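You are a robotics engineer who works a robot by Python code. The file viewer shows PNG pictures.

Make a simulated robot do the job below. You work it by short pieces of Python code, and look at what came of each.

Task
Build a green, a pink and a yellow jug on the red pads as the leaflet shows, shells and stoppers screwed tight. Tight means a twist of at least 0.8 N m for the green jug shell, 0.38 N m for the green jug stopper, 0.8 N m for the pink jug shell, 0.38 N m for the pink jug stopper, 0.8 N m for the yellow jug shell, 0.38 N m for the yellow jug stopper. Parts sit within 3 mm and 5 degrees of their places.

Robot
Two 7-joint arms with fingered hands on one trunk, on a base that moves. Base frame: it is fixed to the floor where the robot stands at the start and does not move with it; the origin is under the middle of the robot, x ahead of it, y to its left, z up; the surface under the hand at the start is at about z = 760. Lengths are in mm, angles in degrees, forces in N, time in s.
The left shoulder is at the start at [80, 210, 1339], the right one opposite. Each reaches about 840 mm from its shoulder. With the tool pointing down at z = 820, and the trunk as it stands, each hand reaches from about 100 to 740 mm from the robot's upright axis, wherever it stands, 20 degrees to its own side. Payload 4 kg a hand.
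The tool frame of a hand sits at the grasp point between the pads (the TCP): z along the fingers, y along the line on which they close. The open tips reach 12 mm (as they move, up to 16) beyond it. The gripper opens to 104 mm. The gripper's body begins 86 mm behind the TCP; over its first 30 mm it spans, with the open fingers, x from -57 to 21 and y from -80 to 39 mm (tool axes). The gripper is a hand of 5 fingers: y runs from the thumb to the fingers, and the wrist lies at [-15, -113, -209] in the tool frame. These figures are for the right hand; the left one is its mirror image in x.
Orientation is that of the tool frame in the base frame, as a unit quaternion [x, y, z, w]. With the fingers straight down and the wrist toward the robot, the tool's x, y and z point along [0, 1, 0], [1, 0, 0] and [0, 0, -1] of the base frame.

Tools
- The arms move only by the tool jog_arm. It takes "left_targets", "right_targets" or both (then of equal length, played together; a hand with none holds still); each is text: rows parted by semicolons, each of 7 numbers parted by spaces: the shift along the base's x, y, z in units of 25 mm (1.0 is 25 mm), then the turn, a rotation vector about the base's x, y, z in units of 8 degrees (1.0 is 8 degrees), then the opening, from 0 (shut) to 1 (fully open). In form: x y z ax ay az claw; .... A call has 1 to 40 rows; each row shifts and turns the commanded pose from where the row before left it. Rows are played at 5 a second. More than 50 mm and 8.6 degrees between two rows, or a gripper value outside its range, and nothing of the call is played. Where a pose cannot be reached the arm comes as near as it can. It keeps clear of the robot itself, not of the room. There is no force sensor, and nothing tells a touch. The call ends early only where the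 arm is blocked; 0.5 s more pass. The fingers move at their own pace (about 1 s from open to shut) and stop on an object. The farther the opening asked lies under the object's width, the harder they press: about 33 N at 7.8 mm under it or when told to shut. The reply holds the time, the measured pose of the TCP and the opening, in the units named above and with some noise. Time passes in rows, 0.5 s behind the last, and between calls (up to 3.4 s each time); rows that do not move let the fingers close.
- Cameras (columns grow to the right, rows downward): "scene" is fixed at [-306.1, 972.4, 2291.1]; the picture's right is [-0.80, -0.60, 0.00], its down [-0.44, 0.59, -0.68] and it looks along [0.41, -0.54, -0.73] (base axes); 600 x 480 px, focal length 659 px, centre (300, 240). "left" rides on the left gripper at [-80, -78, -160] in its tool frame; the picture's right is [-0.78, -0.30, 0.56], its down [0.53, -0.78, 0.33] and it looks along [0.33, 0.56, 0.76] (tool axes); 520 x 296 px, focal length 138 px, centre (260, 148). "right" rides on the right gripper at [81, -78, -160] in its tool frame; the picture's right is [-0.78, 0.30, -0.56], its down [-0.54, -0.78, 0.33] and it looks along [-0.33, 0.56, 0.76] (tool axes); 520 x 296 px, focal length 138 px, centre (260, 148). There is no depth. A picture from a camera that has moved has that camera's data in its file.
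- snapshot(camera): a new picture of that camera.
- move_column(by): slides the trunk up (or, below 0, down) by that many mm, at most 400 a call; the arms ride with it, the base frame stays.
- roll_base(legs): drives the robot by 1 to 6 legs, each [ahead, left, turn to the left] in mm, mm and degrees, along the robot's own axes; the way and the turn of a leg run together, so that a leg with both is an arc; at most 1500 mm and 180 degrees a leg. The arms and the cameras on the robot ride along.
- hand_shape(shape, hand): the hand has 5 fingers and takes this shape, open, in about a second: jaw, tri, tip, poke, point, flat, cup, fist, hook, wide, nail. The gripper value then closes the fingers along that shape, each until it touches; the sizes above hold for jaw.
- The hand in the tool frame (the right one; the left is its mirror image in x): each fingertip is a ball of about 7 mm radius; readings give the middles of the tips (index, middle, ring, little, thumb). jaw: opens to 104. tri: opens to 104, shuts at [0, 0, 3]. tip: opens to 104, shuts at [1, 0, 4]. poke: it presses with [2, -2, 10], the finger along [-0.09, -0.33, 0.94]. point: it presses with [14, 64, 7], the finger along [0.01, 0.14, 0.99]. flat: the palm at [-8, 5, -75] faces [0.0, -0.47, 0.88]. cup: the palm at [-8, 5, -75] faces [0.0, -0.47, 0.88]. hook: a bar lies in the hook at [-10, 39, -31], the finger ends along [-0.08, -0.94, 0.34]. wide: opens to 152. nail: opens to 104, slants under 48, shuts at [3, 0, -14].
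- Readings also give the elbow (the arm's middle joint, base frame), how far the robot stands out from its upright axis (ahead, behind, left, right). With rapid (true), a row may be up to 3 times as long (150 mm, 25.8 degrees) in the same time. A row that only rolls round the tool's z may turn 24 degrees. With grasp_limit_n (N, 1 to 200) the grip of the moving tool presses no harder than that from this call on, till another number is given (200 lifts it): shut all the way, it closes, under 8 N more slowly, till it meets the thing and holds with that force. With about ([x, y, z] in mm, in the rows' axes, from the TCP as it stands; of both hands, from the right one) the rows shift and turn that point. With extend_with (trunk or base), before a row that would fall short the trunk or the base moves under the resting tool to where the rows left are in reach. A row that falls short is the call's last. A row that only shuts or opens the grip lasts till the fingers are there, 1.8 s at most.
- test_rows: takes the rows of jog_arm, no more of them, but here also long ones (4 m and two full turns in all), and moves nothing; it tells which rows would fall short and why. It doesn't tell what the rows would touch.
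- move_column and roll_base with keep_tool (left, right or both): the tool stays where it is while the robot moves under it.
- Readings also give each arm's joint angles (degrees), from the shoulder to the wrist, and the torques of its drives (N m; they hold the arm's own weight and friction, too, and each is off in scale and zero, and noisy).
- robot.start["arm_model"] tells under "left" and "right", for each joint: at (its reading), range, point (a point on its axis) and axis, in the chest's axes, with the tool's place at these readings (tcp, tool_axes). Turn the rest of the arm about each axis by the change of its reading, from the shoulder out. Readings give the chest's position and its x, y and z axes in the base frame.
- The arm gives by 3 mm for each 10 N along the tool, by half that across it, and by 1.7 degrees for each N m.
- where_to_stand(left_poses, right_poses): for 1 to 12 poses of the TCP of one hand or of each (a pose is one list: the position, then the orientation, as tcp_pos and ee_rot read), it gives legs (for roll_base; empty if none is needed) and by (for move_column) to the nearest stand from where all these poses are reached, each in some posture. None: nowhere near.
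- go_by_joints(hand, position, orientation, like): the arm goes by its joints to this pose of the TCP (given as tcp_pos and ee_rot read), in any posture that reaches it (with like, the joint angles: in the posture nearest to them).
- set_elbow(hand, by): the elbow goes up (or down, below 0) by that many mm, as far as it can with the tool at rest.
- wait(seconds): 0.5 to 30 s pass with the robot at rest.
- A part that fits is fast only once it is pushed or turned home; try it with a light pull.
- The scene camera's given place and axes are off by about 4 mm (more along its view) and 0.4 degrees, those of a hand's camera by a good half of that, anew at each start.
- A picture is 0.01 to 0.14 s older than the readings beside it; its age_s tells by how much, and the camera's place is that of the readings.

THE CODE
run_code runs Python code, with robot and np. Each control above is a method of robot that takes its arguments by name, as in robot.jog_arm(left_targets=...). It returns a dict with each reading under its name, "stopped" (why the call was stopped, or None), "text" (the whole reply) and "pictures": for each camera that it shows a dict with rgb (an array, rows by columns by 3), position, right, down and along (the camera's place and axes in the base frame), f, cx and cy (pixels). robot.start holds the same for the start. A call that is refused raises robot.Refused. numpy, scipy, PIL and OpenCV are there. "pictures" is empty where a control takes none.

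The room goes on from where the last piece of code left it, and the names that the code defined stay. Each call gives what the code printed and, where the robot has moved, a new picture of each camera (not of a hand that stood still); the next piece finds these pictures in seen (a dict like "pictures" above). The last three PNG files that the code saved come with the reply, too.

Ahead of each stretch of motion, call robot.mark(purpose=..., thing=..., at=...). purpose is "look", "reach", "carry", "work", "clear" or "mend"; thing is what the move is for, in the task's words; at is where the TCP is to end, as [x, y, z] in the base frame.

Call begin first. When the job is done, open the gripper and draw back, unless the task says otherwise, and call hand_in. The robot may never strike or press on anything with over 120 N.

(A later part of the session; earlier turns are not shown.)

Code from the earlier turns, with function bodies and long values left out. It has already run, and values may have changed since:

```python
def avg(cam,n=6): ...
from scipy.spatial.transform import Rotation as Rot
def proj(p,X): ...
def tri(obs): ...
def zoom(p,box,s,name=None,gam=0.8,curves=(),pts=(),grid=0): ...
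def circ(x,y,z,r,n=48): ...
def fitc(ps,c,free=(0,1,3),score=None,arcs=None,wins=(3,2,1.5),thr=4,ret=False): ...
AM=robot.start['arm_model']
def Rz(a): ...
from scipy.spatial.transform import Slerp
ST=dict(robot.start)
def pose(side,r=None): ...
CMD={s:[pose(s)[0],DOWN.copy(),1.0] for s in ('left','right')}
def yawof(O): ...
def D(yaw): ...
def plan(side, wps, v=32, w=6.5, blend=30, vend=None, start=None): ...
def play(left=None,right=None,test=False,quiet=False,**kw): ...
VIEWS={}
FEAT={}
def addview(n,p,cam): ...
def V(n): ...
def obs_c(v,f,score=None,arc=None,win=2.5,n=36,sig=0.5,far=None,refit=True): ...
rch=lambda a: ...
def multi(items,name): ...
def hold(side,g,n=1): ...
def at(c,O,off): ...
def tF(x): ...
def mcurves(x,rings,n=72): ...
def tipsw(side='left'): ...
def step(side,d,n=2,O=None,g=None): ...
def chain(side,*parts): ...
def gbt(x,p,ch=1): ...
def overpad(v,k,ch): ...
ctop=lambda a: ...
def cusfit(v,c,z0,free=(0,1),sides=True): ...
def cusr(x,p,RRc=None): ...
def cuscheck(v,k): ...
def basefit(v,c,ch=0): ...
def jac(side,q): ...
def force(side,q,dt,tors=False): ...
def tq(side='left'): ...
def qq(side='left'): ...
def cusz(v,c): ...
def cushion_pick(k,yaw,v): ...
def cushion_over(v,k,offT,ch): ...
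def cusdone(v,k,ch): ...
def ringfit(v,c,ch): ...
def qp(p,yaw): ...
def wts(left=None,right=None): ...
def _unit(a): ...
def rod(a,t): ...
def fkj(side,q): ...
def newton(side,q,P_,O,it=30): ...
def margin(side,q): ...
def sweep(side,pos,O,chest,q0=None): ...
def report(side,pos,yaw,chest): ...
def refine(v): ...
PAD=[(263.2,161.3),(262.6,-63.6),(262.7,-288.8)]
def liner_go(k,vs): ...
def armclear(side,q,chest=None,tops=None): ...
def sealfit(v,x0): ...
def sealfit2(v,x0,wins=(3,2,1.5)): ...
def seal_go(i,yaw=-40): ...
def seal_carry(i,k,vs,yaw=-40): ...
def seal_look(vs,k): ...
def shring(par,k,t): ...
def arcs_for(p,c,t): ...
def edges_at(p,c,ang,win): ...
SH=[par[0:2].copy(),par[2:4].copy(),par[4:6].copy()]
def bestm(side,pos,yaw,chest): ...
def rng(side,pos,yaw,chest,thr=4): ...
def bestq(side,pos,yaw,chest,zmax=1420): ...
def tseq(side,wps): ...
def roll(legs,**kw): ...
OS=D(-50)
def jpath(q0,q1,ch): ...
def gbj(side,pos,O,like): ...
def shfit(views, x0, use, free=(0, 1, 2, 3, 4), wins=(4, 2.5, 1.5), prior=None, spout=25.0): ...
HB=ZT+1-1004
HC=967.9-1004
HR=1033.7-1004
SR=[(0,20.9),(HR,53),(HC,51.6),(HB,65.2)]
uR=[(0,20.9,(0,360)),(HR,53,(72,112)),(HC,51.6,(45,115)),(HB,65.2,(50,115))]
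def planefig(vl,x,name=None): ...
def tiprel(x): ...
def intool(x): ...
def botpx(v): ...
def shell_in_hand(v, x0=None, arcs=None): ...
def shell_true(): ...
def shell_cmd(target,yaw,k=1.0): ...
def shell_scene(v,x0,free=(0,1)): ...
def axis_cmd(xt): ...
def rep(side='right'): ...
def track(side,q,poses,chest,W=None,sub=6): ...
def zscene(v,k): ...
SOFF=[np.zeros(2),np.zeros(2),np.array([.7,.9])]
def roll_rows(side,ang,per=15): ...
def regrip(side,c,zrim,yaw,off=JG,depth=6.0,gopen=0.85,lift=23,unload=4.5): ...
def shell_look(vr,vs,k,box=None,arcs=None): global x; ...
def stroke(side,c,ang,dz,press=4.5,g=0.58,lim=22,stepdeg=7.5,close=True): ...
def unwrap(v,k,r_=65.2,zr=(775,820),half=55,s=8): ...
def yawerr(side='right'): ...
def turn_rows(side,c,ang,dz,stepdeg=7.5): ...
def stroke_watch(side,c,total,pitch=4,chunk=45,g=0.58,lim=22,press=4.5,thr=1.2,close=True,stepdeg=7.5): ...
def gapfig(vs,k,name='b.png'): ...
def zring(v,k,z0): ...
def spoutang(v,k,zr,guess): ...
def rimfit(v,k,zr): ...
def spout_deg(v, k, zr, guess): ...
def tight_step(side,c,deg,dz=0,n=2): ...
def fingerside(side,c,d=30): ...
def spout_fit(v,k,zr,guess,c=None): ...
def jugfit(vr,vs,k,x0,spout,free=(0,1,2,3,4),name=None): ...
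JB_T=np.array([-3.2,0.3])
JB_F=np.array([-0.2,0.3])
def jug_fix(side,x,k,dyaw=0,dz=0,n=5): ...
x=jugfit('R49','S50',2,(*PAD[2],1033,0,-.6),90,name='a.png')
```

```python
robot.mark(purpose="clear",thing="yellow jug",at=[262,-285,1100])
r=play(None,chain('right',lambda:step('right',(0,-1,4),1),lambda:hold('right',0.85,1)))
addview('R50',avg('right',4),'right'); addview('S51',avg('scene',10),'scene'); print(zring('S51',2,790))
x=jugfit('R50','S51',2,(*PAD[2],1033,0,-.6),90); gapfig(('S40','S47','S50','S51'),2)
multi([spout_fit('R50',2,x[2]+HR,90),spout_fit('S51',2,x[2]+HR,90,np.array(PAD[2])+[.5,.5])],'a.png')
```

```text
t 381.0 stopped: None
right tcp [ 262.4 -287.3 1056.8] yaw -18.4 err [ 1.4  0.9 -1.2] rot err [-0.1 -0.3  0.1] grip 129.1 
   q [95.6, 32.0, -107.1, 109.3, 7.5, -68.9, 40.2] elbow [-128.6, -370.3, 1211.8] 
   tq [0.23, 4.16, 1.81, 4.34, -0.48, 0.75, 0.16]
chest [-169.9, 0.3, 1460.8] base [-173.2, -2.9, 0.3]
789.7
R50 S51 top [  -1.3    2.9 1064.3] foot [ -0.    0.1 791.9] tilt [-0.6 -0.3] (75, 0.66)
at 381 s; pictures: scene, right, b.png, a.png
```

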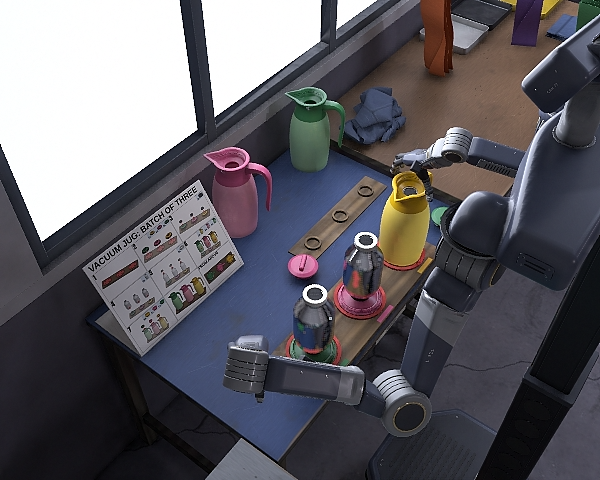

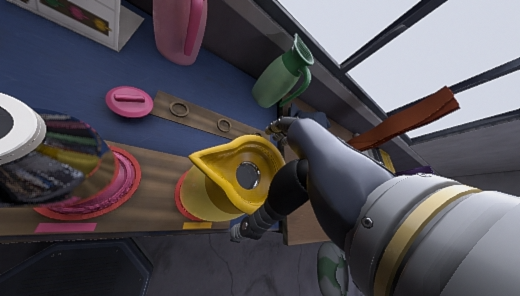

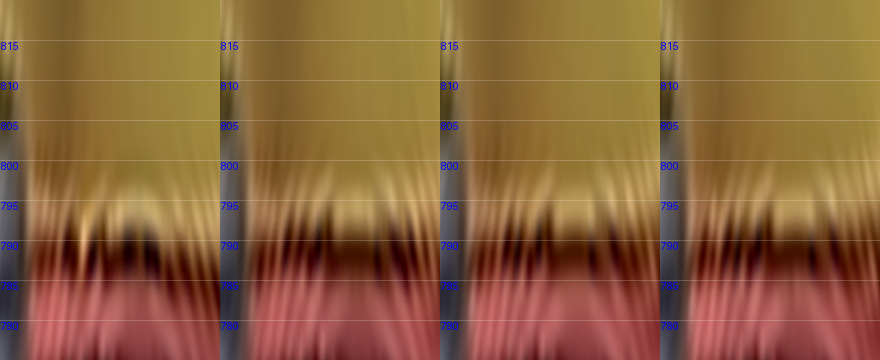

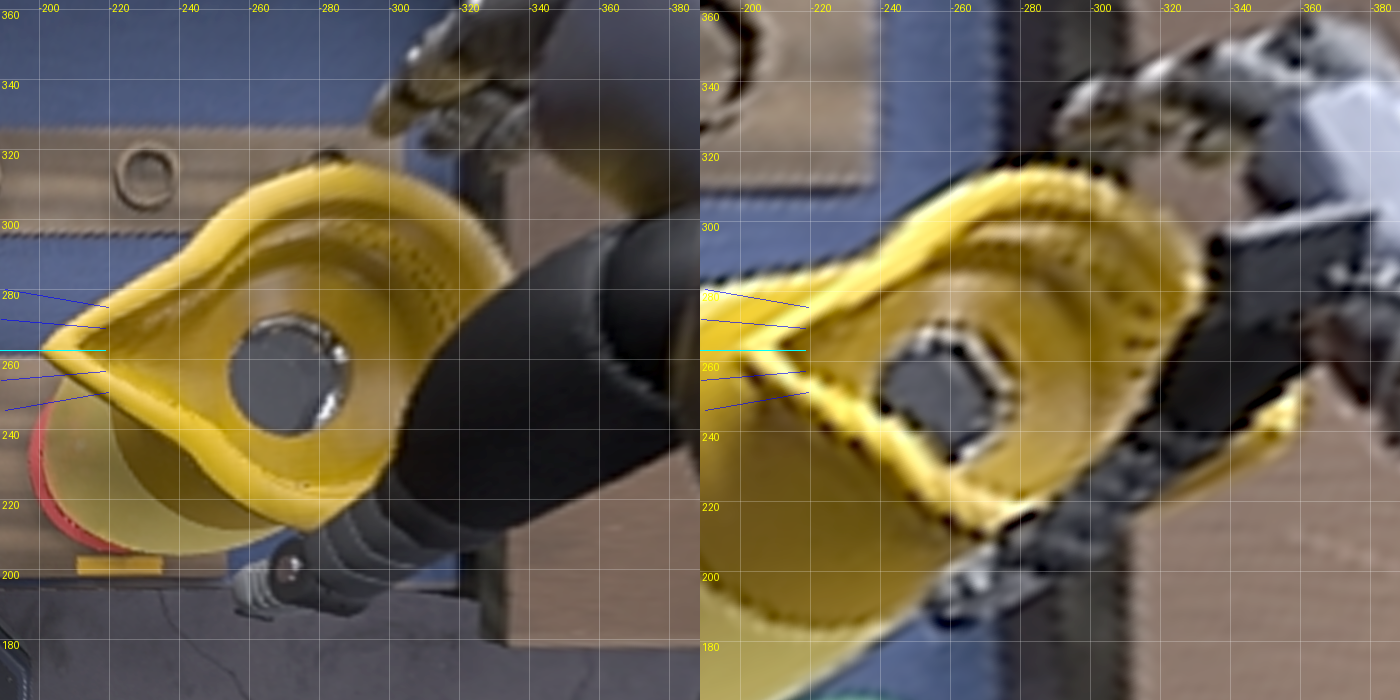

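```python
def track2(side,q,poses,chest,sub=4,lim=1.0):
    # least motion with joints held at their ends
    q=np.array(q,float); out=[]; rg=np.array(AM[side]['range']); prev=fkj(side,q)[:2]
    for P_,O in poses:
        P_=np.array(P_,float)-chest; S=Slerp([0,1],Rot.from_matrix(np.array([prev[1],O])))
        ns=max(sub,int(np.linalg.norm(P_-prev[0])/6),int(np.degrees(Rot.from_matrix(O@prev[1].T).magnitude())/2))
        for k in range(1,ns+1):
            Pt=prev[0]+(P_-prev[0])*k/ns; Ot=S(k/ns).as_matrix()
            for it in range(2):
                a,b,J,ps=fkj(side,q); e=np.r_[Pt-a,Rot.from_matrix(Ot@b.T).as_rotvec()*200]; free=np.ones(7)
                for _ in range(3):
                    Jw=J*free; dq=np.degrees(Jw.T@np.linalg.solve(Jw@Jw.T+4*np.eye(6),e))
                    bad=((q+dq<rg[:,0]+lim)&(dq<0))|((q+dq>rg[:,1]-lim)&(dq>0))
                    if not bad.any(): break
                    free[bad]=0
                q=q+dq
        a,b,J,ps=fkj(side,q); prev=(P_,O); out.append((q.copy(),ps[3]+chest,np.linalg.norm(P_-a)))
    return out
def simrel(side,q,wps,chz=1461.5,pr=True):
    out=track2(side,q,[(np.array(p,float),D(y)) for p,y in wps],np.array([2.5,0,chz]))
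    if pr:
        for (p,y),(q_,e,er) in zip(wps,out): print(np.round(p).astype(int),int(y),np.round(q_).astype(int),'el',np.round(e).astype(int),'err %.1f'%er)
    return out[-1][0]
q=qq('right')
for by in (0,100):
    print('by',by); yp=-64-by
    wps=[((436,-284,1130),-18),((560,-160-by/2,1110),-40),((652,-90-by,1028),-50),((620,-90-by,1130),-50),((520,yp,1290),-15),((436,yp,1322),0),((436,yp,1066),0),((436,yp,1066),-40),((436,yp,1066),-80),((436,yp,1088),0),((436,yp,1088),50),((436,yp,1064),100),((436,yp,1064),50),((436,yp,1064),0),((436,yp,1064),-80)]
    simrel('right',q,wps)
```

```text
by 0
[ 436 -284 1130] -18 [ 84  35 -92 117  14 -82  39] el [  78 -386 1217] err 0.0
[ 560 -160 1110] -40 [ 24  46 -67  82   5 -95  79] el [ 264 -312 1247] err 0.0
[ 652  -90 1028] -50 [ -9  59 -58  28  10 -75  93] el [ 330 -187 1298] err 0.0
[ 620  -90 1130] -50 [  1  59 -58  56  10 -96  90] el [ 332 -230 1300] err 0.0
[ 520  -64 1290] -15 [  12   65  -56   97   24 -113   64] el [ 337 -284 1325] err 0.0
[ 436  -64 1322] 0 [  22   75  -63  116   47 -114   70] el [ 339 -337 1377] err 0.0
[ 436  -64 1066] 0 [  39   49 -106  105   11  -79   77] el [ 246 -370 1268] err 0.0
[ 436  -64 1066] -40 [  18   40  -86   94    4 -107  104] el [ 257 -288 1232] err 0.0
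[ 436  -64 1066] -80 [   3   61  -93   75   47 -113  153] el [ 341 -246 1318] err 0.0
[ 436  -64 1088] 0 [  26   79 -120  108   29  -70  105] el [ 339 -355 1414] err 0.0
[ 436  -64 1088] 50 [  29   96 -135  103   31  -17   72] el [ 331 -369 1509] err 0.0
[ 436  -64 1064] 100 [  18   97 -146   79    2   33   70] el [ 357 -313 1514] err 0.0
[ 436  -64 1064] 50 [  26   94 -140  100   17  -16   86] el [ 340 -355 1500] err 0.0
[ 436  -64 1064] 0 [  22   81 -127  105   28  -66  112] el [ 350 -337 1425] err 0.0
[ 436  -64 1064] -80 [   3   65  -98   75   52 -110  156] el [ 351 -244 1336] err 0.0
by 100
[ 436 -284 1130] -18 [ 84  35 -92 117  14 -82  39] el [  78 -386 1217] err 0.0
[ 560 -210 1110] -40 [ 33  45 -68  85   6 -92  73] el [ 243 -338 1243] err 0.0
[ 652 -190 1028] -50 [  9  54 -61  42   8 -74  86] el [ 311 -264 1277] err 0.0
[ 620 -190 1130] -50 [ 17  56 -61  66   9 -94  82] el [ 306 -298 1284] err 0.0
[ 520 -164 1290] -15 [  30   62  -56  105   29 -110   54] el [ 296 -357 1312] err 0.0
[ 436 -164 1322] 0 [  40   66  -54  122   47 -114   51] el [ 275 -396 1329] err 0.0
[ 436 -164 1066] 0 [  74   35 -108  111    8  -70   45] el [ 112 -386 1220] err 0.0
[ 436 -164 1066] -40 [ 48  20 -85 104 -16 -97  75] el [ 134 -300 1180] err 0.0
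[ 436 -164 1066] -80 [ -20   18   -8   88  -36 -114   94] el [ 153 -188 1171] err 0.0
[ 436 -164 1088] 0 [ -5  -1  -3 114  -5 -76   7] el [  56 -214 1162] err 0.0
[ 436 -164 1088] 50 [  5  10   5 103  31 -92 -53] el [ 110 -212 1163] err 0.0
[ 436 -164 1064] 100 [  10   25   -1   79   38 -112  -97] el [ 188 -229 1182] err 0.0
[ 436 -164 1064] 50 [  5   8   5 100  31 -88 -56] el [ 100 -211 1162] err 0.0
[ 436 -164 1064] 0 [ -4  -3  -4 110  -5 -71   7] el [  45 -214 1163] err 0.0
[ 436 -164 1064] -80 [ -18   18  -10   88  -35 -114   95] el [ 154 -191 1171] err 0.0
at 381 s; pictures: none, as the robot has not moved
```

```python
L=seen['left'] if 'left' in seen else None
addview('L61',avg('left',2),'left'); v=V('L61'); print(np.round(v['position']))
print('side table corner',tri([(v,302,187),(V('L60'),353,204)]),tri([(v,302,187),(V('S20'),60+470/2.6,200+620/2.6)]))
robot.mark(purpose="clear",thing="yellow jug",at=[262,-287,1130])
c=CMD['right'][0]
r=play(None,plan('right',[(c+[0,0,35],None,None,14),(c+[15,5,72],D(-22),None,22)]))
```

```text
[  64.  476. 1311.]
side table corner (array([255.7, 464.7, 742.5]), [array([-0.2,  0.9]), array([ 0.2, -1.1])]) (array([257.1, 462. , 757.5]), [array([-1.7, -0.3]), array([2. , 1.5])])
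t 382.8 stopped: None
right tcp [ 276.7 -282.8 1128.4] yaw -21.9 err [ 0.7  0.4 -1.6] rot err [ 0.1 -0.1  0.1] grip 129.1 
   q [79.5, 33.9, -88.4, 115.3, 11.1, -84.5, 42.3] elbow [-84.3, -375.3, 1215.3] 
   tq [-0.2, 5.88, 2.21, 3.54, -0.49, 0.76, 0.21]
chest [-169.7, 0.3, 1460.8] base [-173.2, -2.9, 0.3]
at 383 s; pictures: scene, right
```

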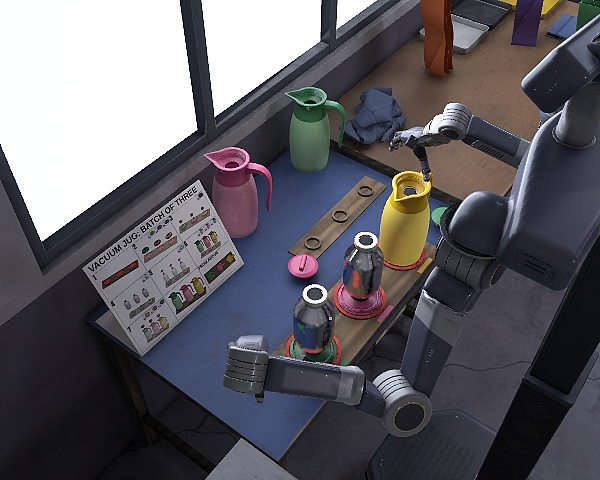

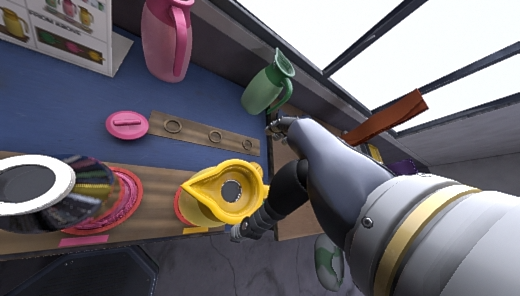

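```python
robot.mark(purpose="reach",thing="pink jug shell",at=[756,-90,1028])
r=roll([[274,90,0]])
def resync(side):
    P_,O_=pose(side); print(side,'err',P_-CMD[side][0])
GOFF=(-5,-1.5,0)
g=at((*SH[1],1028.6),OS,GOFF)
c=CMD['right'][0]
Rp=plan('right',[(g+[-25,-8,70],D(-47),None,32),(g+[0,0,30],OS,None,18)],w=6.5)
for q_,e,er in track2('right',qq('right'),[(a[0],a[1]) for a in Rp],np.array(ST['chest position']))[::3]: print(np.round(q_),np.round(e),round(er,1))
r=play(None,Rp,test=True)
```

```text
t 385.5 stopped: None
left tcp [ 453.3  560.3 1149.2] yaw -49.8 err [-1.2 -0.9 -0.8] rot err [-0.1  0.2  0.2] grip 77.3 
   q [85.4, 40.4, -39.3, 82.9, 66.4, -110.0, -76.6] elbow [185.9, 480.8, 1223.4] 
   tq [0.91, 8.53, 3.5, 2.79, 0.99, 0.19, -0.14]
right tcp [ 555.1 -194.1 1126.5] yaw -21.9 err [ 1.  -3.9 -3.5] rot err [ 0.1 -0.1  0.3] grip 129.1 
   q [79.4, 33.9, -88.3, 115.2, 11.1, -84.4, 42.3] elbow [194.4, -286.7, 1213.1] 
   tq [0.73, 5.03, 1.71, 4.1, -0.67, 0.62, 0.12]
chest [107.6, 89.6, 1460.5] base [105.8, 91.7, 0.1]
[ 74.  34. -86. 113.  10. -86.  45.] [ 214. -288. 1212.] 0.0
[ 44.  41. -72.  95.   6. -90.  64.] [ 309. -270. 1231.] 0.0
[ 20.  52. -63.  67.   8. -88.  79.] [ 394. -217. 1267.] 0.0
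[ 10.  55. -60.  48.   9. -81.  85.] [ 419. -180. 1281.] 0.0
11 rows; every row is in reach
right fingertips at the last pose, as now bent (base frame): [[807.0, -144.0, 1061.0], [794.0, -156.0, 1060.0], [781.0, -167.0, 1064.0], [767.0, -172.0, 1083.0], [710.0, -39.0, 1061.0]]
at 385 s; pictures: scene, right, left
```

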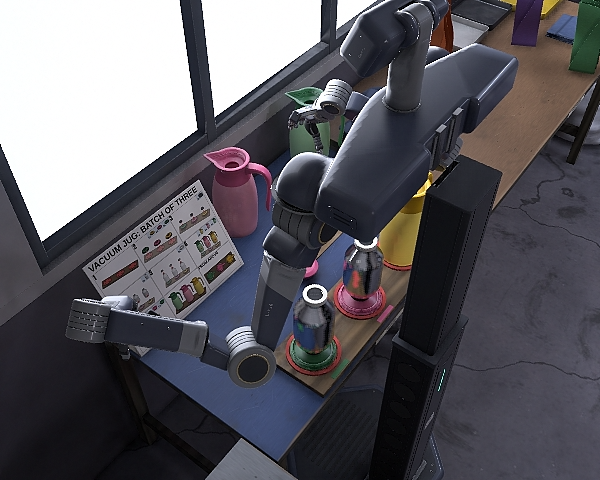

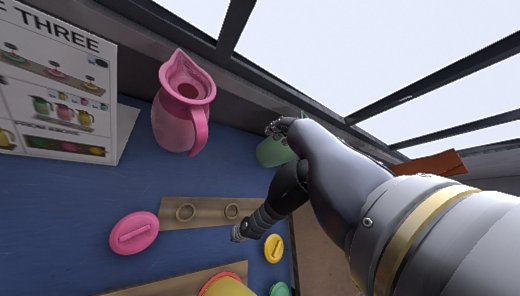

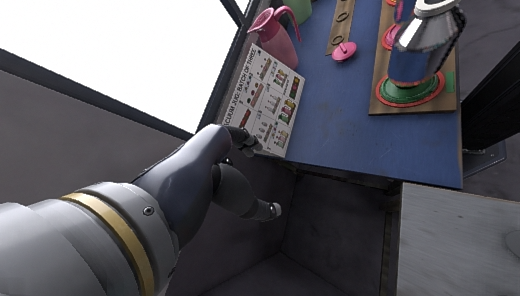

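```python
r=play(None,Rp)
addview('R51',avg('right',4),'right')
uH=[(0,20.9,(0,360)),(HR,53,(72,112)),(HC,51.6,(55,115))]
xs,info=shfit([V('R51')],(*SH[1],1004,0,0),[uH],free=(0,1)); print(xs,info)
xs2,info=shfit([V('R51')],(*SH[1],1004,0,0),[uH],free=(0,1,2)); print(xs2,info)
zoom(V('R51'),(130,90,310,270),4.4,'a.png',curves=mcurves(xs,SR))
def cam_tcp(v):
    # TCP as the mean camera pose of a view tells it
    p=VIEWS[v][0]; R=np.array([p['right'],p['down'],p['along']]).T
    M=np.array([[-0.78,0.30,-0.56],[-0.54,-0.78,0.33],[-0.33,0.56,0.76]]).T
    return p['position']-pose('right')[1]@np.array([81,-78,-160.])
print(cam_tcp('R51'),pose('right')[0],CMD['right'][0])
```

```text
t 388.2 stopped: None
right tcp [ 754.5  -93.4 1057. ] yaw -49.4 err [-2.4 -3.5 -1.6] rot err [-0.   0.1  0.6] grip 129.1 
   q [10.5, 54.1, -59.5, 48.7, 7.6, -80.1, 84.3] elbow [412.6, -178.7, 1276.5] 
   tq [0.18, 13.23, 1.35, 3.3, -0.85, 0.21, 0.16]
chest [107.2, 89.7, 1460.5] base [105.8, 91.8, 0.1]
[ 752.1  -93.8 1004.     0.     0. ] (84, 0.86)
[ 752.6  -90.8 1010.2    0.     0. ] (92, 0.64)
[ 754.8  -93.1 1057.5] [ 754.5  -93.4 1057. ] [ 756.9  -89.9 1058.6]
at 388 s; pictures: scene, right, a.png
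```

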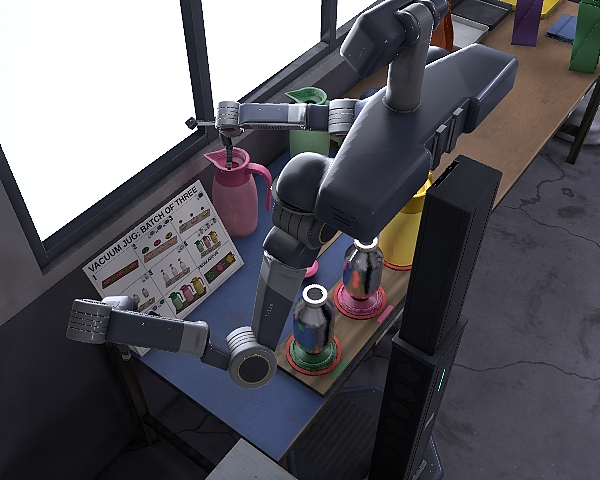

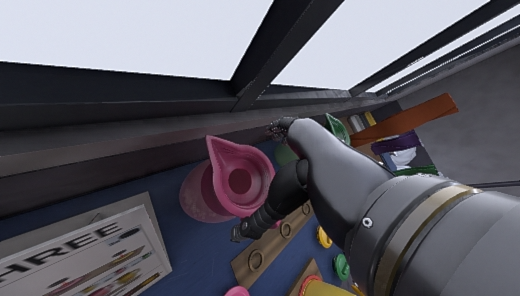

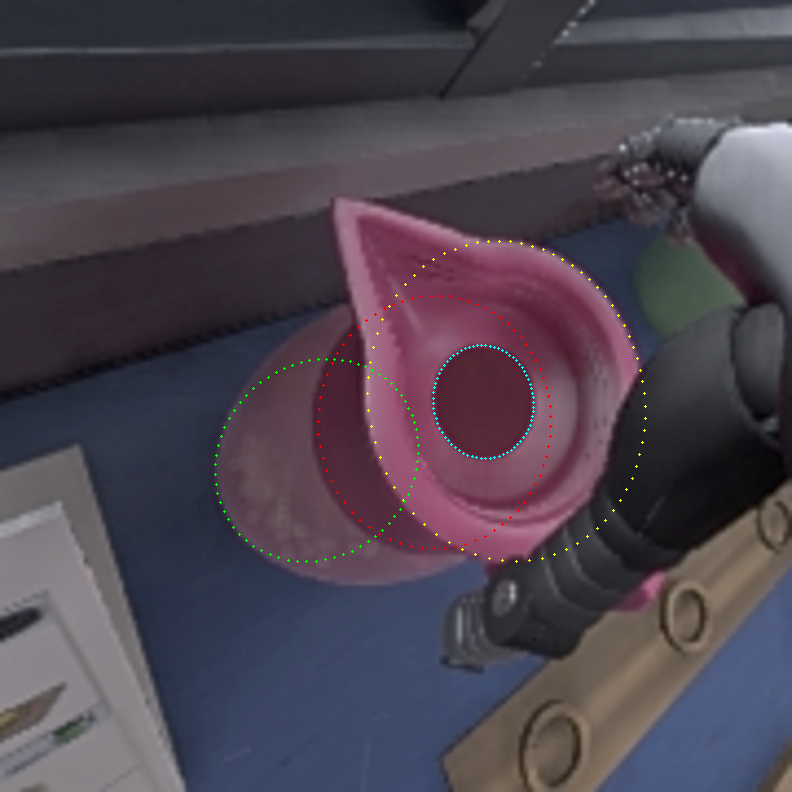

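```python
CMD['right'][0]=CMD['right'][0]+[-2,-3.3,-1.2]; CMD['right'][1]=Rz(0.4)@CMD['right'][1]
g=at((752.2,-92.8,1028.2),OS,(-4.5,-1.5,0))
r=play(None,plan('right',[(g,OS,0.82,12)]),quiet=True); t0=tq('right')
r=play(None,hold('right',0.55,1),grasp_limit_n=33); print(ST['right_fingertips'])
addview('R52',avg('right',4),'right')
XT=[np.array([-3.6,-2,21]),np.array([0.3,0])]; x=shell_in_hand('R52'); print(tiprel(x))
TB=XT[1].copy(); ZB52=x[2]-1004; print(TB,ZB52)
tr_=tiprel(x)
if 92<ST['right_grip_width']<103 and abs(tr_[[0,1,4],0]-57).max()<3.5:
    robot.mark(purpose="carry",thing="pink jug shell",at=[263,-64,1320])
    r=play(None,plan('right',[(CMD['right'][0]+[-5,0,45],None,None,11)]))
    addview('R53',avg('right',4),'right'); x=shell_in_hand('R53'); print(tiprel(x))
    zoom(V('R53'),(130,90,310,270),4.4,'a.png',curves=mcurves(x,SR))
```

```text
t 391.6 stopped: None
right tcp [ 758.4  -92.  1029.9] yaw -49.7 err [ 1.8 -0.9  1.7] rot err [ 0.2 -0.5  0.3] grip 96.3 
   q [8.2, 53.0, -59.2, 43.1, 6.4, -75.1, 86.6] elbow [413.8, -172.5, 1273.1] 
   tq [0.57, 11.25, 0.63, 2.21, -0.43, 0.12, 0.12]
chest [106.2, 90.9, 1461.6] base [105.8, 91.8, 0.1]
[[6.7, 59.2, 2.4], [-10.3, 54.6, 3.6], [-27.0, 52.7, 0.0], [-42.2, 49.5, -15.2], [-1.5, -58.5, 1.4]]
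R52 [ 754.3  -93.  1009.3   -0.4    0.5] (107, 0.67) [array([-4. , -1.9, 20.6]), array([1.2, 0.2])] bottom [752.2 -94.8 767.6]
[[ 61.9 -40.1 -11.1]
 [ 56.9 -56.4 -12.6]
 [ 59.4 -72.9  -9.4]
 [ 64.4 -86.9   5.5]
 [ 56.7 128.2 -10.7]]
[1.2 0.2] 5.262474279040134
at 392 s; pictures: scene, right
```

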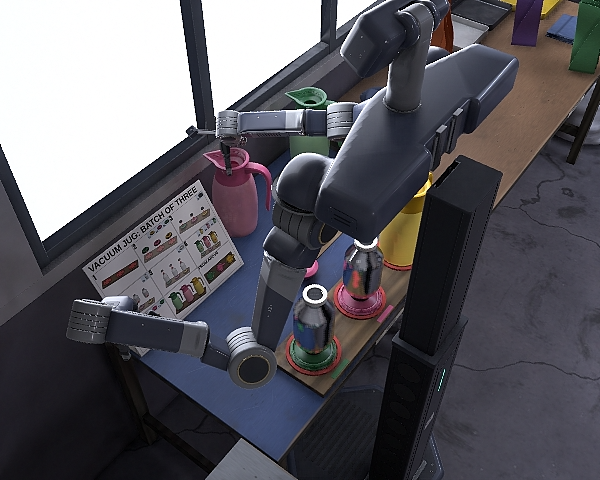

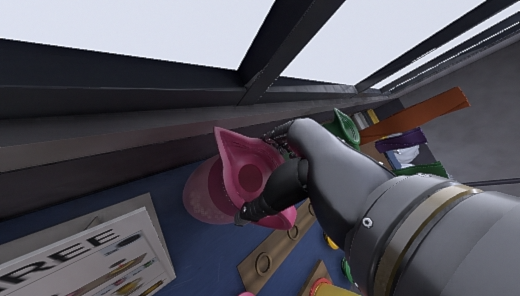

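```python
multi([zoom(V('R21'),(235,105,305,175),10,gam=.45),zoom(V('R52'),(235,105,305,175),10,gam=.45)],'a.png')
addview('S52',avg('scene',8),'scene'); zoom(V('S52'),(195,115,285,205),9,'b.png',gam=.6)
```

```text
at 392 s; pictures: a.png, b.png
```

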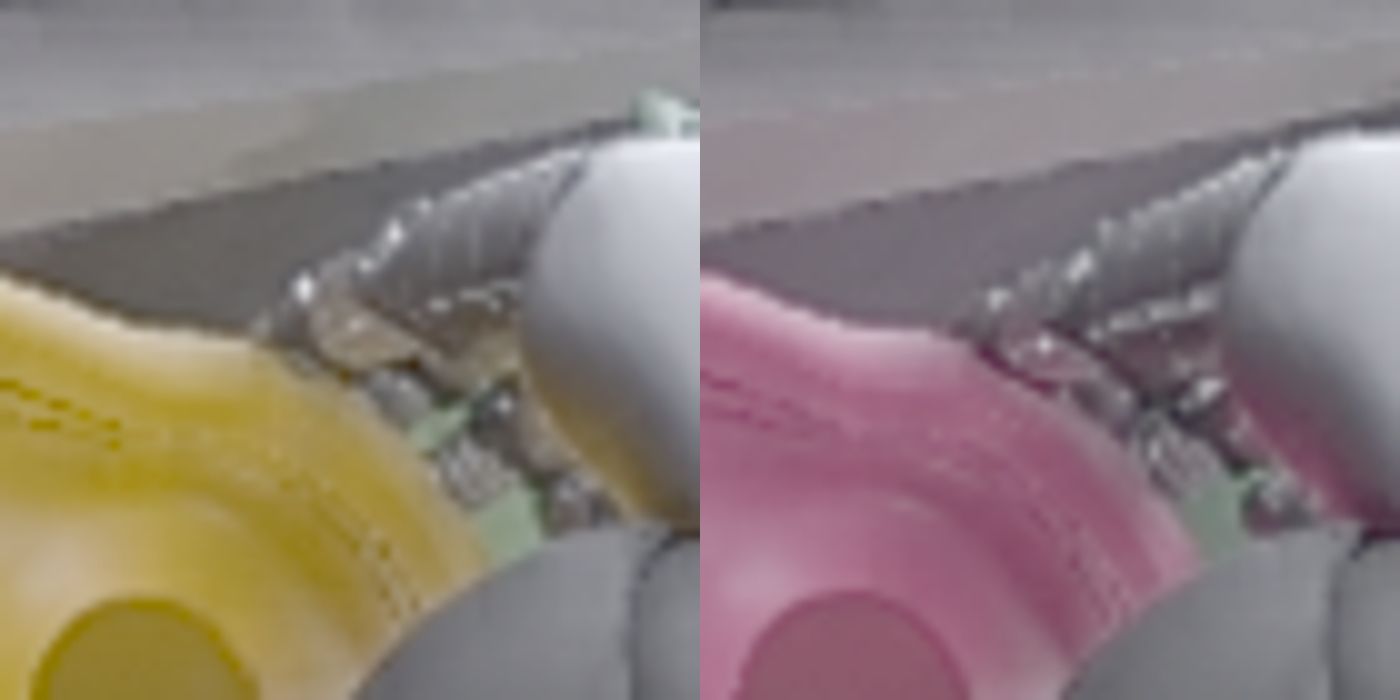

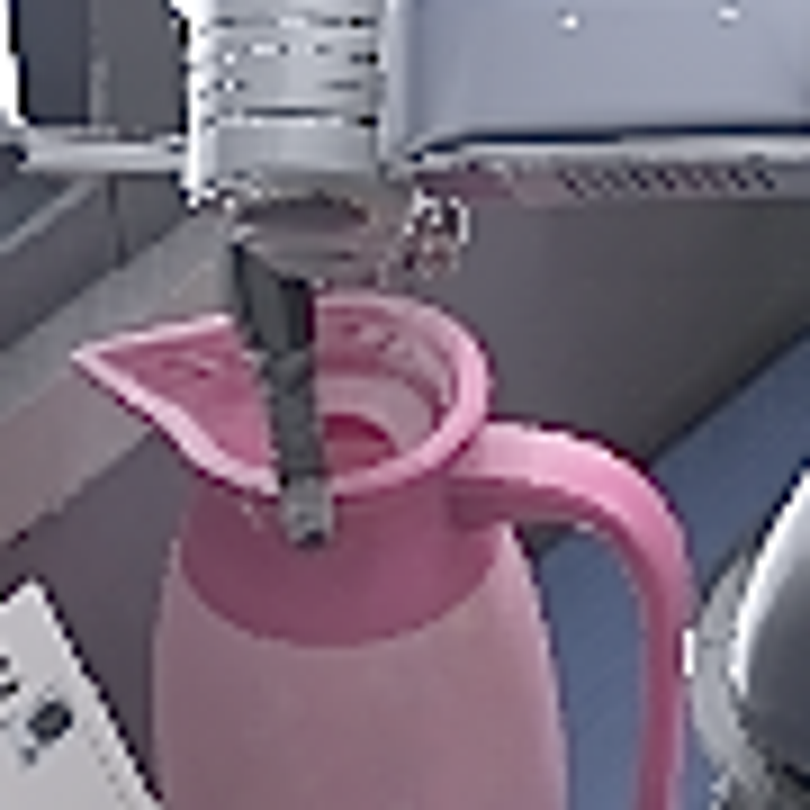

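```python
robot.mark(purpose="carry",thing="pink jug shell",at=[263,-64,1320])
r=play(None,plan('right',[(CMD['right'][0]+[-5,0,45],None,None,11)])); print(ST['right_fingertips'])
addview('R53',avg('right',4),'right'); x=shell_in_hand('R53'); print(tiprel(x))
zoom(V('R53'),(130,90,310,270),4.4,'a.png',curves=mcurves(x,SR))
```

```text
t 393.5 stopped: None
right tcp [ 753.2  -92.  1072.2] yaw -49.9 err [ 1.6 -0.9 -1. ] rot err [-0.   0.1  0.1] grip 100.5 
   q [11.1, 54.8, -59.6, 51.1, 8.0, -82.8, 84.4] elbow [414.5, -183.4, 1278.9] 
   tq [0.12, 14.7, 1.73, 3.36, -1.01, 0.27, 0.16]
chest [108.0, 90.6, 1462.1] base [105.8, 91.8, 0.1]
[[6.7, 58.8, 3.3], [-10.8, 52.4, 3.8], [-28.2, 50.4, 1.7], [-42.1, 50.6, -14.9], [-0.3, -57.6, 1.8]]
R53 [ 749.4  -91.7 1051.6   -0.8    1.5] (107, 0.82) [array([-2.7, -2.7, 20.6]), array([1.6, 0.3])] bottom [743.1 -95.1 810. ]
[[ 62.  -41.6 -11.8]
 [ 55.7 -58.7 -12.8]
 [ 59.  -76.  -11.2]
 [ 66.7 -87.1   5. ]
 [ 55.1 128.2 -11.1]]
at 394 s; pictures: scene, right, a.png
```

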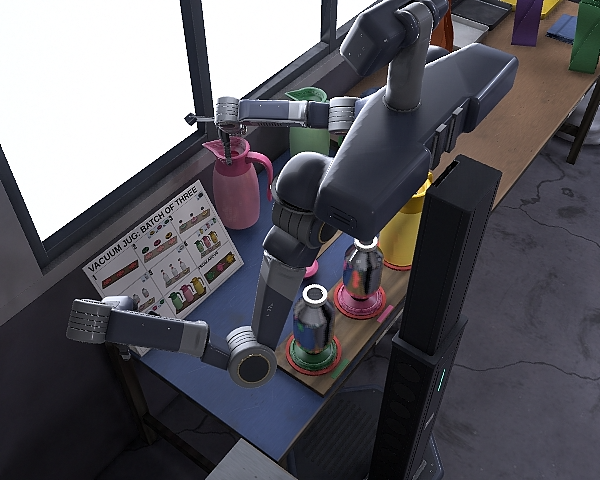

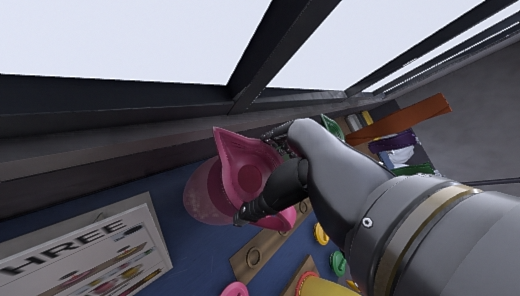

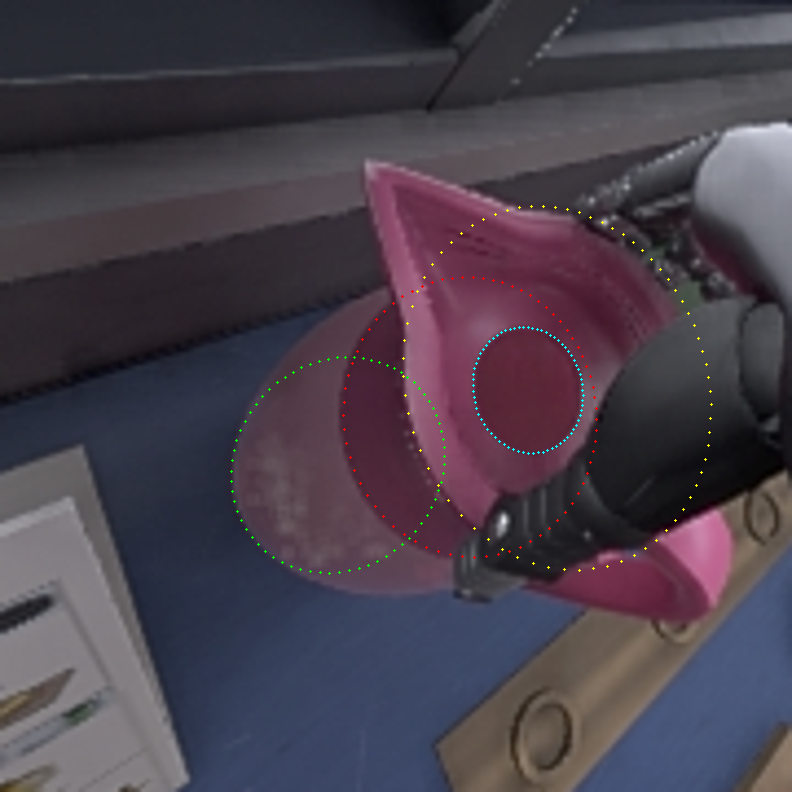

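```python
TB=np.array([0.4,0.0])
p,O=shell_cmd((541,-64,1297),16); print(p)
c=CMD['right'][0]
Rp=plan('right',[(c+[-30,0,60],None,None,20),(c+[-120,10,195],D(-15),None,26),(p,O,None,22)],w=6)
for q_,e,er in track2('right',qq('right'),[(a[0],a[1]) for a in Rp],np.array(ST['chest position']))[::3]: print(np.round(q_),np.round(e),round(er,1))
r=play(None,Rp,test=True)
if 'every row' in r['text']:
    r=play(None,Rp); print([l for l in r['text'].split('\n') if 'reach' in l or 'allow' in l])
    addview('R54',avg('right',4),'right'); x=shell_in_hand('R54'); print(tiprel(x))
    zoom(V('R54'),(130,90,310,270),4.4,'a.png',curves=mcurves(x,SR))
```

```text
[ 542.9  -61.2 1321.7]
[ 11.  55. -60.  52.   8. -84.  84.] [ 417. -184. 1281.] 0.0
[ 16.  55. -60.  65.   8. -94.  82.] [ 411. -202. 1281.] 0.0
[  25.   55.  -61.   86.   13. -100.   69.] [ 395. -236. 1281.] 0.0
[  31.   57.  -59.  101.   23. -105.   56.] [ 388. -263. 1292.] 0.0
[  36.   59.  -55.  113.   35. -107.   43.] [ 377. -282. 1297.] 0.0
[  40.   60.  -49.  120.   49. -109.   33.] [ 370. -293. 1300.] 0.0
17 rows; every row is in reach
right fingertips at the last pose, as now bent (base frame): [[598.0, -40.0, 1318.0], [598.0, -57.0, 1317.0], [600.0, -74.0, 1319.0], [604.0, -89.0, 1335.0], [489.0, -77.0, 1318.0]]
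t 397.4 stopped: None
right tcp [ 545.9  -61.  1318.6] yaw 15.9 err [ 3.   0.2 -3.1] rot err [ 0.   0.1 -0.1] grip 100.4 
   q [46.8, 67.8, -56.7, 120.9, 57.8, -100.8, 38.2] elbow [359.9, -331.3, 1338.2] 
   tq [0.04, 9.53, 3.68, -0.02, -0.54, 0.88, 0.2]
chest [106.6, 89.8, 1461.9] base [105.8, 91.8, 0.1]
["right joints allow a turn about the tool's z of: [90.0, -170.0]"]
R54 [ 543.8  -64.7 1298.2   -2.4   -0.6] (103, 0.7) [array([-3.4, -3.1, 20.3]), array([3.7, 0.3])] bottom [ 546.5  -75.  1056.8]
[[  60.8   24.   -11. ]
 [  56.     7.3  -13.4]
 [  59.1   -9.4  -10.4]
 [  67.4  -21.5    3.2]
 [  54.7 -164.7  -11.3]]
at 397 s; pictures: scene, right, a.png
```

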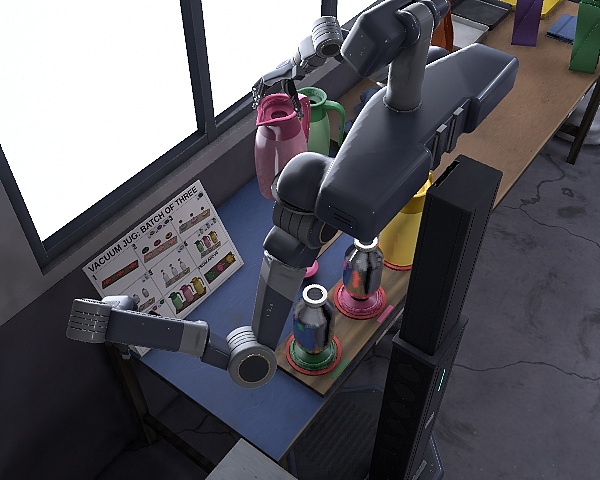

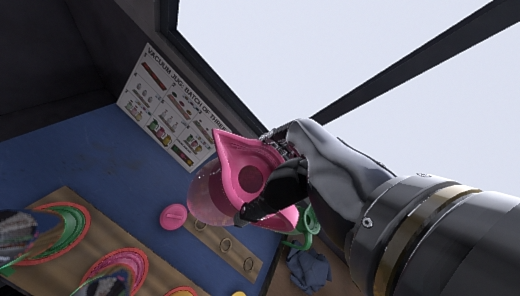

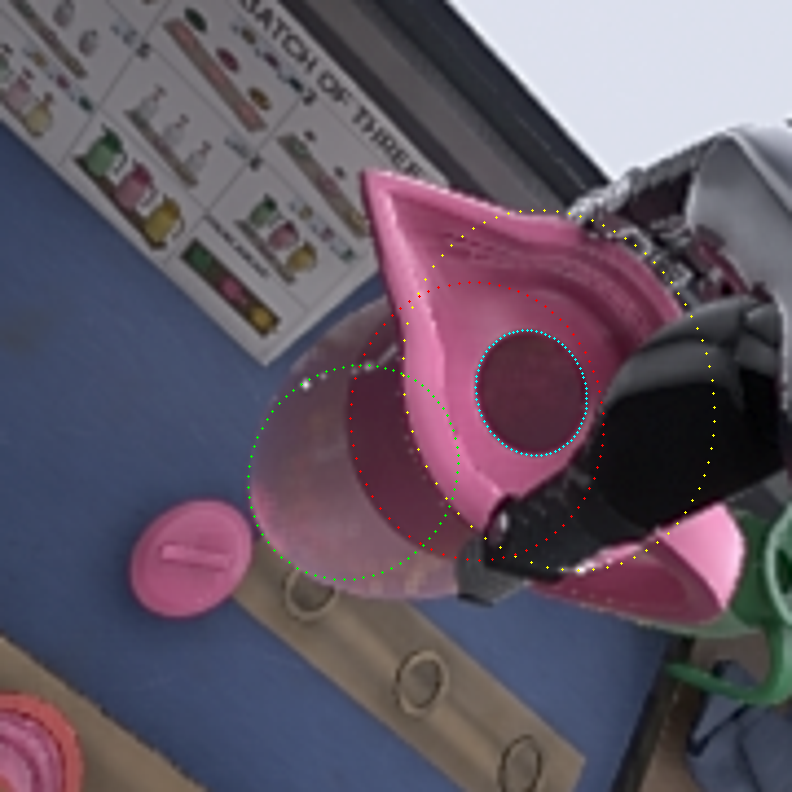

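```python
r=roll([[-279,0,0]])
def pads_refine(vr,k):
    a=np.degrees(np.arctan2(*(V(vr)['position'][:2]-PAD[k])[::-1]))
    obs_c(vr,'pad%d'%k,rch,arc=(a-40,a+40),n=40)
    for j in range(3):
        uv=proj(V(vr),FEAT['pad%d'%j][:3])
        if j!=k and 0<uv[0]<215 and 0<uv[1]<296:
            b=np.degrees(np.arctan2(*(V(vr)['position'][:2]-PAD[j])[::-1])); obs_c(vr,'pad%d'%j,rch,arc=(b-70,b+70),n=40)
    return refine(vr)
addview('R55',avg('right',4),'right'); addview('S53',avg('scene',8),'scene'); print(pads_refine('R55',1)); x=shell_in_hand('R55'); print(shell_scene('S53',x))
multi([zoom(V('R55'),(130,60,330,260),4,curves=mcurves(x,SR)+[circ(*FEAT['pad1'],60)]),zoom(V('S53'),(300,130,440,330),4)],'a.png')
```

```text
t 399.9 stopped: None
left tcp [ 177.8  557.7 1149.1] yaw -49.9 err [ 1.2 -0.7 -0.9] rot err [0.1 0.  0. ] grip 77.3 
   q [85.5, 40.3, -39.3, 82.9, 66.4, -109.9, -76.7] elbow [-92.0, 481.0, 1220.9] 
   tq [-0.07, 9.41, 2.81, 2.61, 0.84, 0.46, -0.06]
right tcp [ 268.5  -62.7 1319.1] yaw 15.7 err [ 2.5  1.1 -2.6] rot err [ 0.  -0.1 -0.4] grip 100.3 
   q [46.9, 67.7, -56.6, 120.9, 57.8, -100.8, 38.1] elbow [84.4, -332.6, 1335.2] 
   tq [-0.35, 8.98, 3.09, -0.38, -0.7, 1.01, 0.13]
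chest [-167.9, 88.3, 1461.9] base [-171.3, 88.4, 0.2]
[-0.  -0.2  0.1  0.1  0.   0. ]
R55 [ 268.3  -67.6 1297.4    1.4   -0.3] (104, 0.82) [array([-5.1, -1.6, 21.6]), array([-0.1, -0.3])] bottom [ 269.7  -61.7 1055.7]
[(array([ 275.7,  -56.7, 1051.7]), 'toward cam 1.5 across -7.7', (54, 1.17)), (array([ 268.6,  -70. , 1257.3]), 'toward cam -2.9 across 1.5', (72, 0.38))]
at 400 s; pictures: scene, right, left, a.png
```

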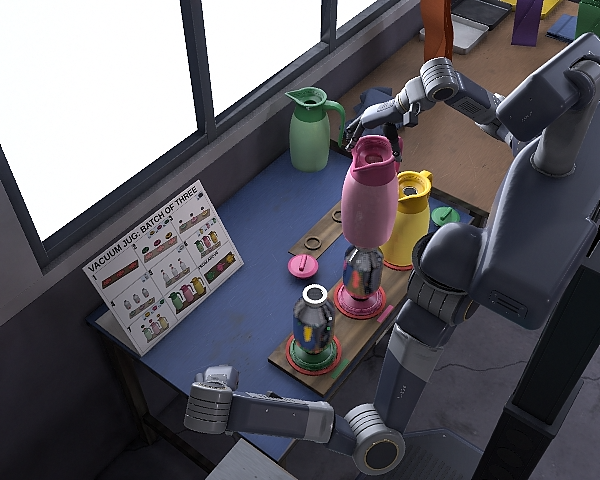

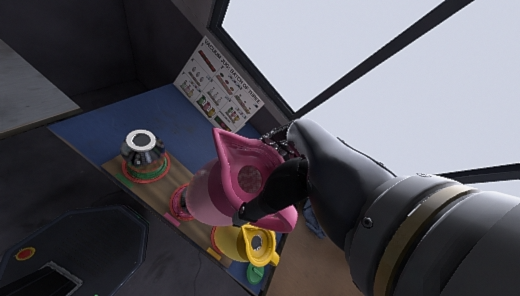

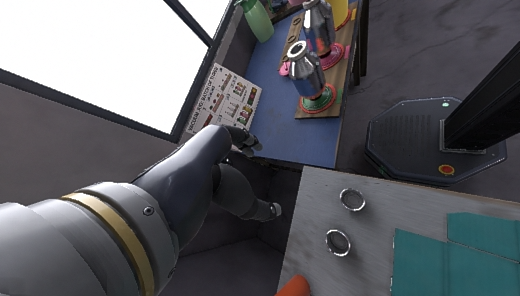

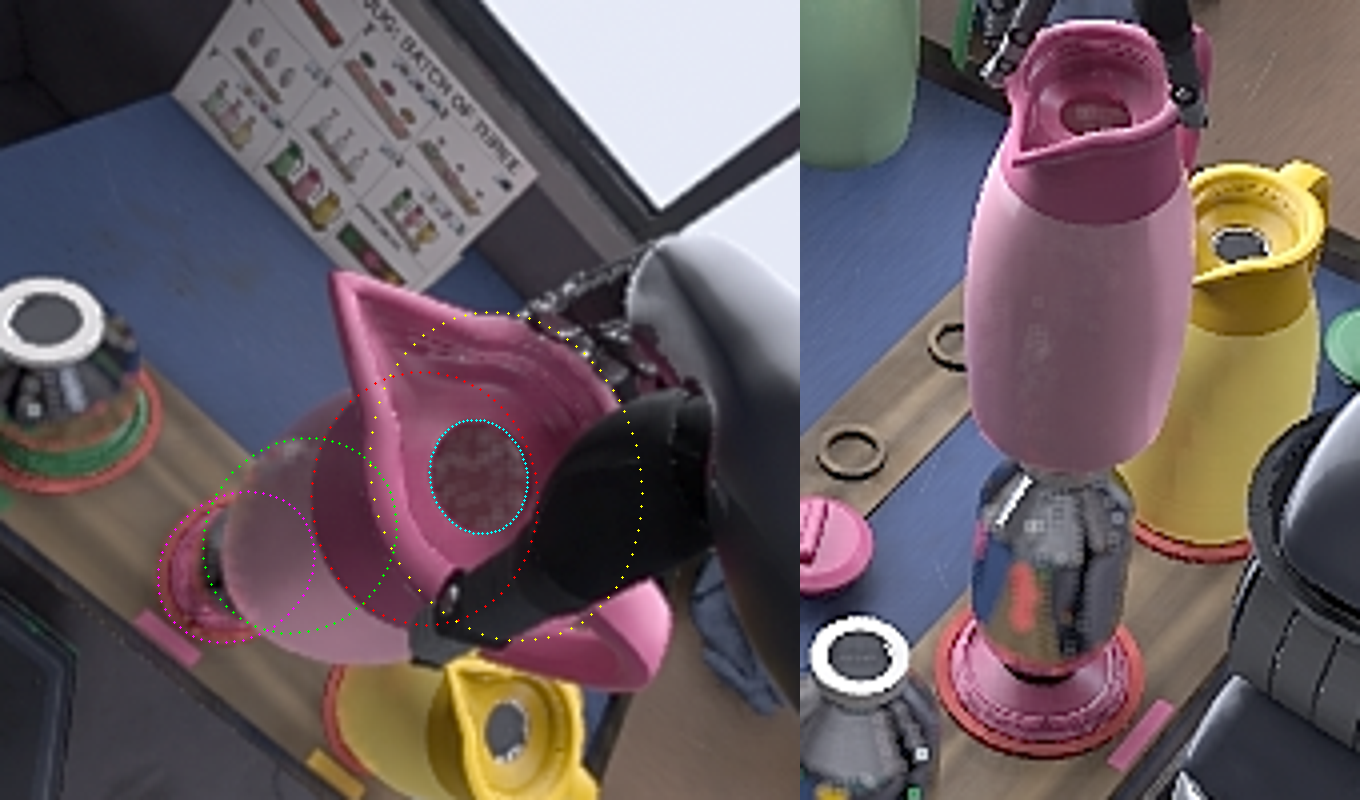

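```python
def held_fit(vr,vs,k,xt,tl,name='a.png',wins=(1.5,1.5,1.2),botarc=(-65,65)):
    P_,O_=pose('right'); n=O_@np.array([np.radians(tl[0]),np.radians(tl[1]),-1.])
    x0=np.r_[P_+O_@np.array(xt),-np.degrees(n[1]),np.degrees(n[0])]
    a=yawof(O_)+50; us=[(z,r_,(a0+a,a1+a)) for z,r_,(a0,a1) in uR]
    xh,info=shfit([V(vr)],x0,[us],wins=wins); print('hand only',np.round(xh,1),info,intool(xh),'foot',np.round(xh[:3]+tF(xh)@[0,0,HB-1]-np.r_[PAD[k],0],1))
    s=dict(V(vs)); s['position']=s['position']-np.r_[SOFF[k],0]; b=np.degrees(np.arctan2(*(s['position'][:2]-PAD[k])[::-1]))
    x1=xh.copy(); x1[2]-=4
    x,info=shfit([V(vr),s],x1,[[(z,r_,ar) for z,r_,ar in us[1:]],[(HC,51.6,(b-65,b+65)),(HB,65.2,(b+botarc[0],b+botarc[1]))]],wins=(2,1.5,1.2))
    top=x[:3]+tF(x)@[0,0,HR]; bot=x[:3]+tF(x)@[0,0,HB-1]
    print('both: top',np.round(top-np.r_[PAD[k],0],1),'foot',np.round(bot-np.r_[PAD[k],0],1),'tilt',np.round(x[3:],2),info)
    u=proj(s,x[:3]-[0,0,110]).astype(int)
    multi([zoom(V(vr),(130,90,310,270),4.4,curves=mcurves(x,SR)),zoom(s,(u[0]-65,u[1]-70,u[0]+65,u[1]+80),5.3,curves=mcurves(x,SR[1:]))],name)
    XT[:]=intool(xh); return xh,x
SOFF[1]=fitc(V('S53'),FEAT['pad1'],free=(0,1),score=rch,arcs=[(40,220)])[0][:2]-PAD[1]; SOFF[0]=fitc(V('S53'),FEAT['pad0'],free=(0,1),score=rch,arcs=[(170,260)])[0][:2]-PAD[0]; print(SOFF)
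xh,x=held_fit('R55','S53',1,(-3.4,-3.1,20.3),(3.9,0.3))
```

```text
[array([-1.2, -0.1]), array([-0.9,  0. ]), array([0.7, 0.9])]
hand only [ 269.6  -68.2 1295.    -1.4   -0.5] (100, 0.78) (array([-6.1, -0.6, 24. ]), array([2.6, 0.3])) foot [   9.2  -10.4 1052.4]
both: top [   4.4   -1.3 1327.6] foot [   7.9  -12.9 1055.4] tilt [-2.4 -0.7] (81, 0.82)
at 400 s; pictures: a.png
```

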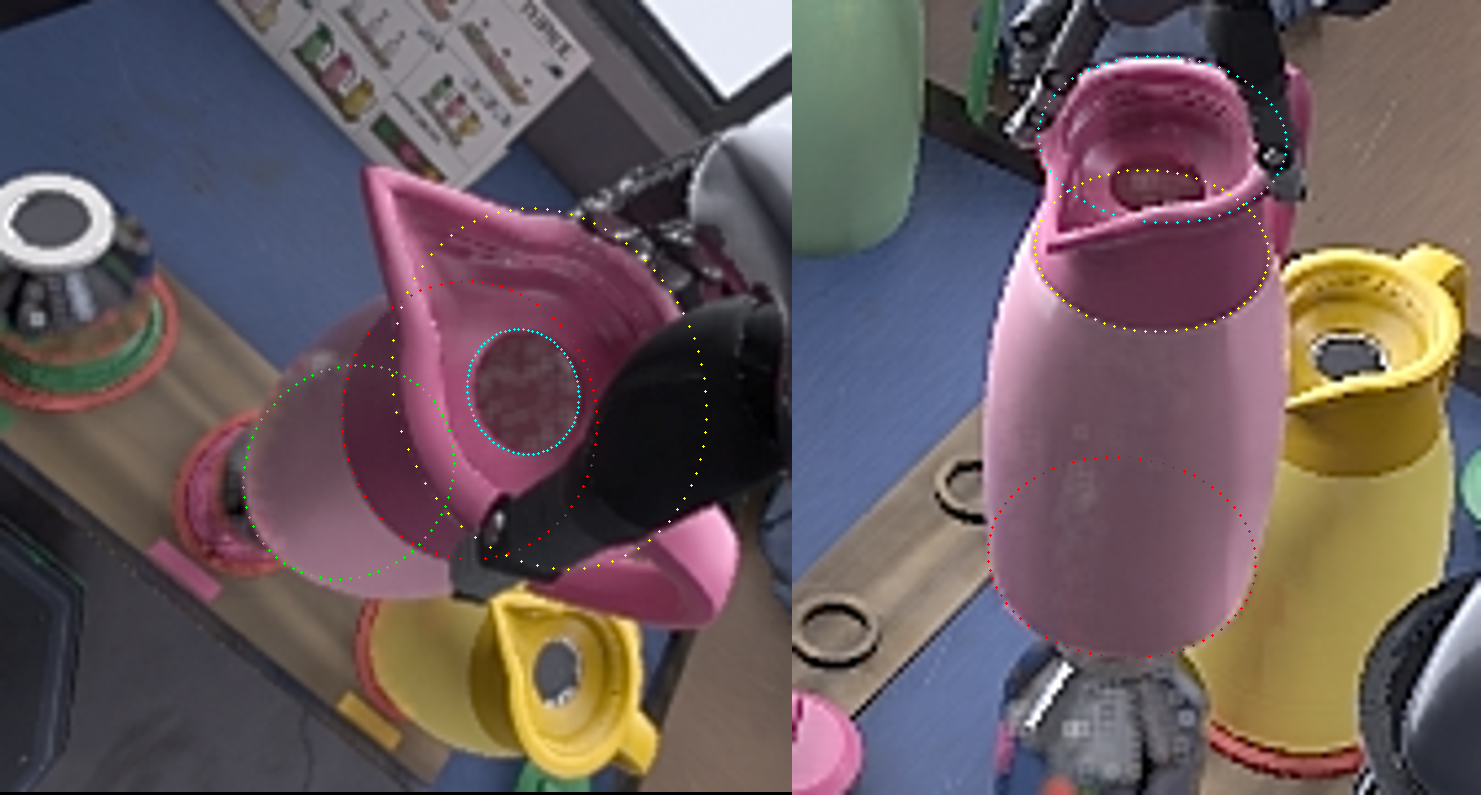

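```python
def fix_rows(side,k,top,foot,ztop,dz,n=5,dyaw=0):
    T=np.r_[np.array(PAD[k])+top,ztop]; F=np.r_[np.array(PAD[k])+foot,ztop-272]
    ax=np.cross(_unit(T-F),[0,0,1]); R=Rz(dyaw)@Rot.from_rotvec(ax).as_matrix()
    p,O,g=CMD[side]; pn=np.r_[PAD[k],ztop+dz]+R@(p-T)
    return pn,R@O
CMD['right'][0]=CMD['right'][0]+[2.3,0.6,-2.3]
pn,On=fix_rows('right',1,np.array([6.3,-3.3]),np.array([8.3,-12.4]),1325,0)
r=play(None,plan('right',[(pn+[0,0,-20],On,None,8),(pn+[0,0,-68],None,None,14)]))
addview('R56',avg('right',4),'right'); addview('S54',avg('scene',8),'scene'); pads_refine('R56',1)
xh,x=held_fit('R56','S54',1,(-4,-2.5,21),(3.6,0.3))
```

```text
t 401.9 stopped: None
right tcp [ 262.3  -60.3 1252. ] yaw 15.8 err [ 0.3 -0.6  0.5] rot err [-0.1 -0.  -0.3] grip 100.3 
   q [53.9, 54.3, -68.2, 124.0, 46.3, -93.0, 33.8] elbow [33.6, -327.3, 1281.3] 
   tq [-0.14, 7.95, 2.94, 1.71, -0.52, 1.0, 0.21]
chest [-167.2, 89.3, 1459.9] base [-171.1, 88.3, 0.2]
hand only [ 262.   -63.8 1231.6    0.8   -0.3] (103, 0.73) (array([-4.3, -1.4, 20.2]), array([ 2.3, -0.1])) foot [  0.5   3.3 988.9]
both: top [   0.5    1.6 1258.9] foot [ -0.2   1.4 986.5] tilt [-0.   0.1] (84, 0.86)
at 402 s; pictures: scene, right, a.png
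```

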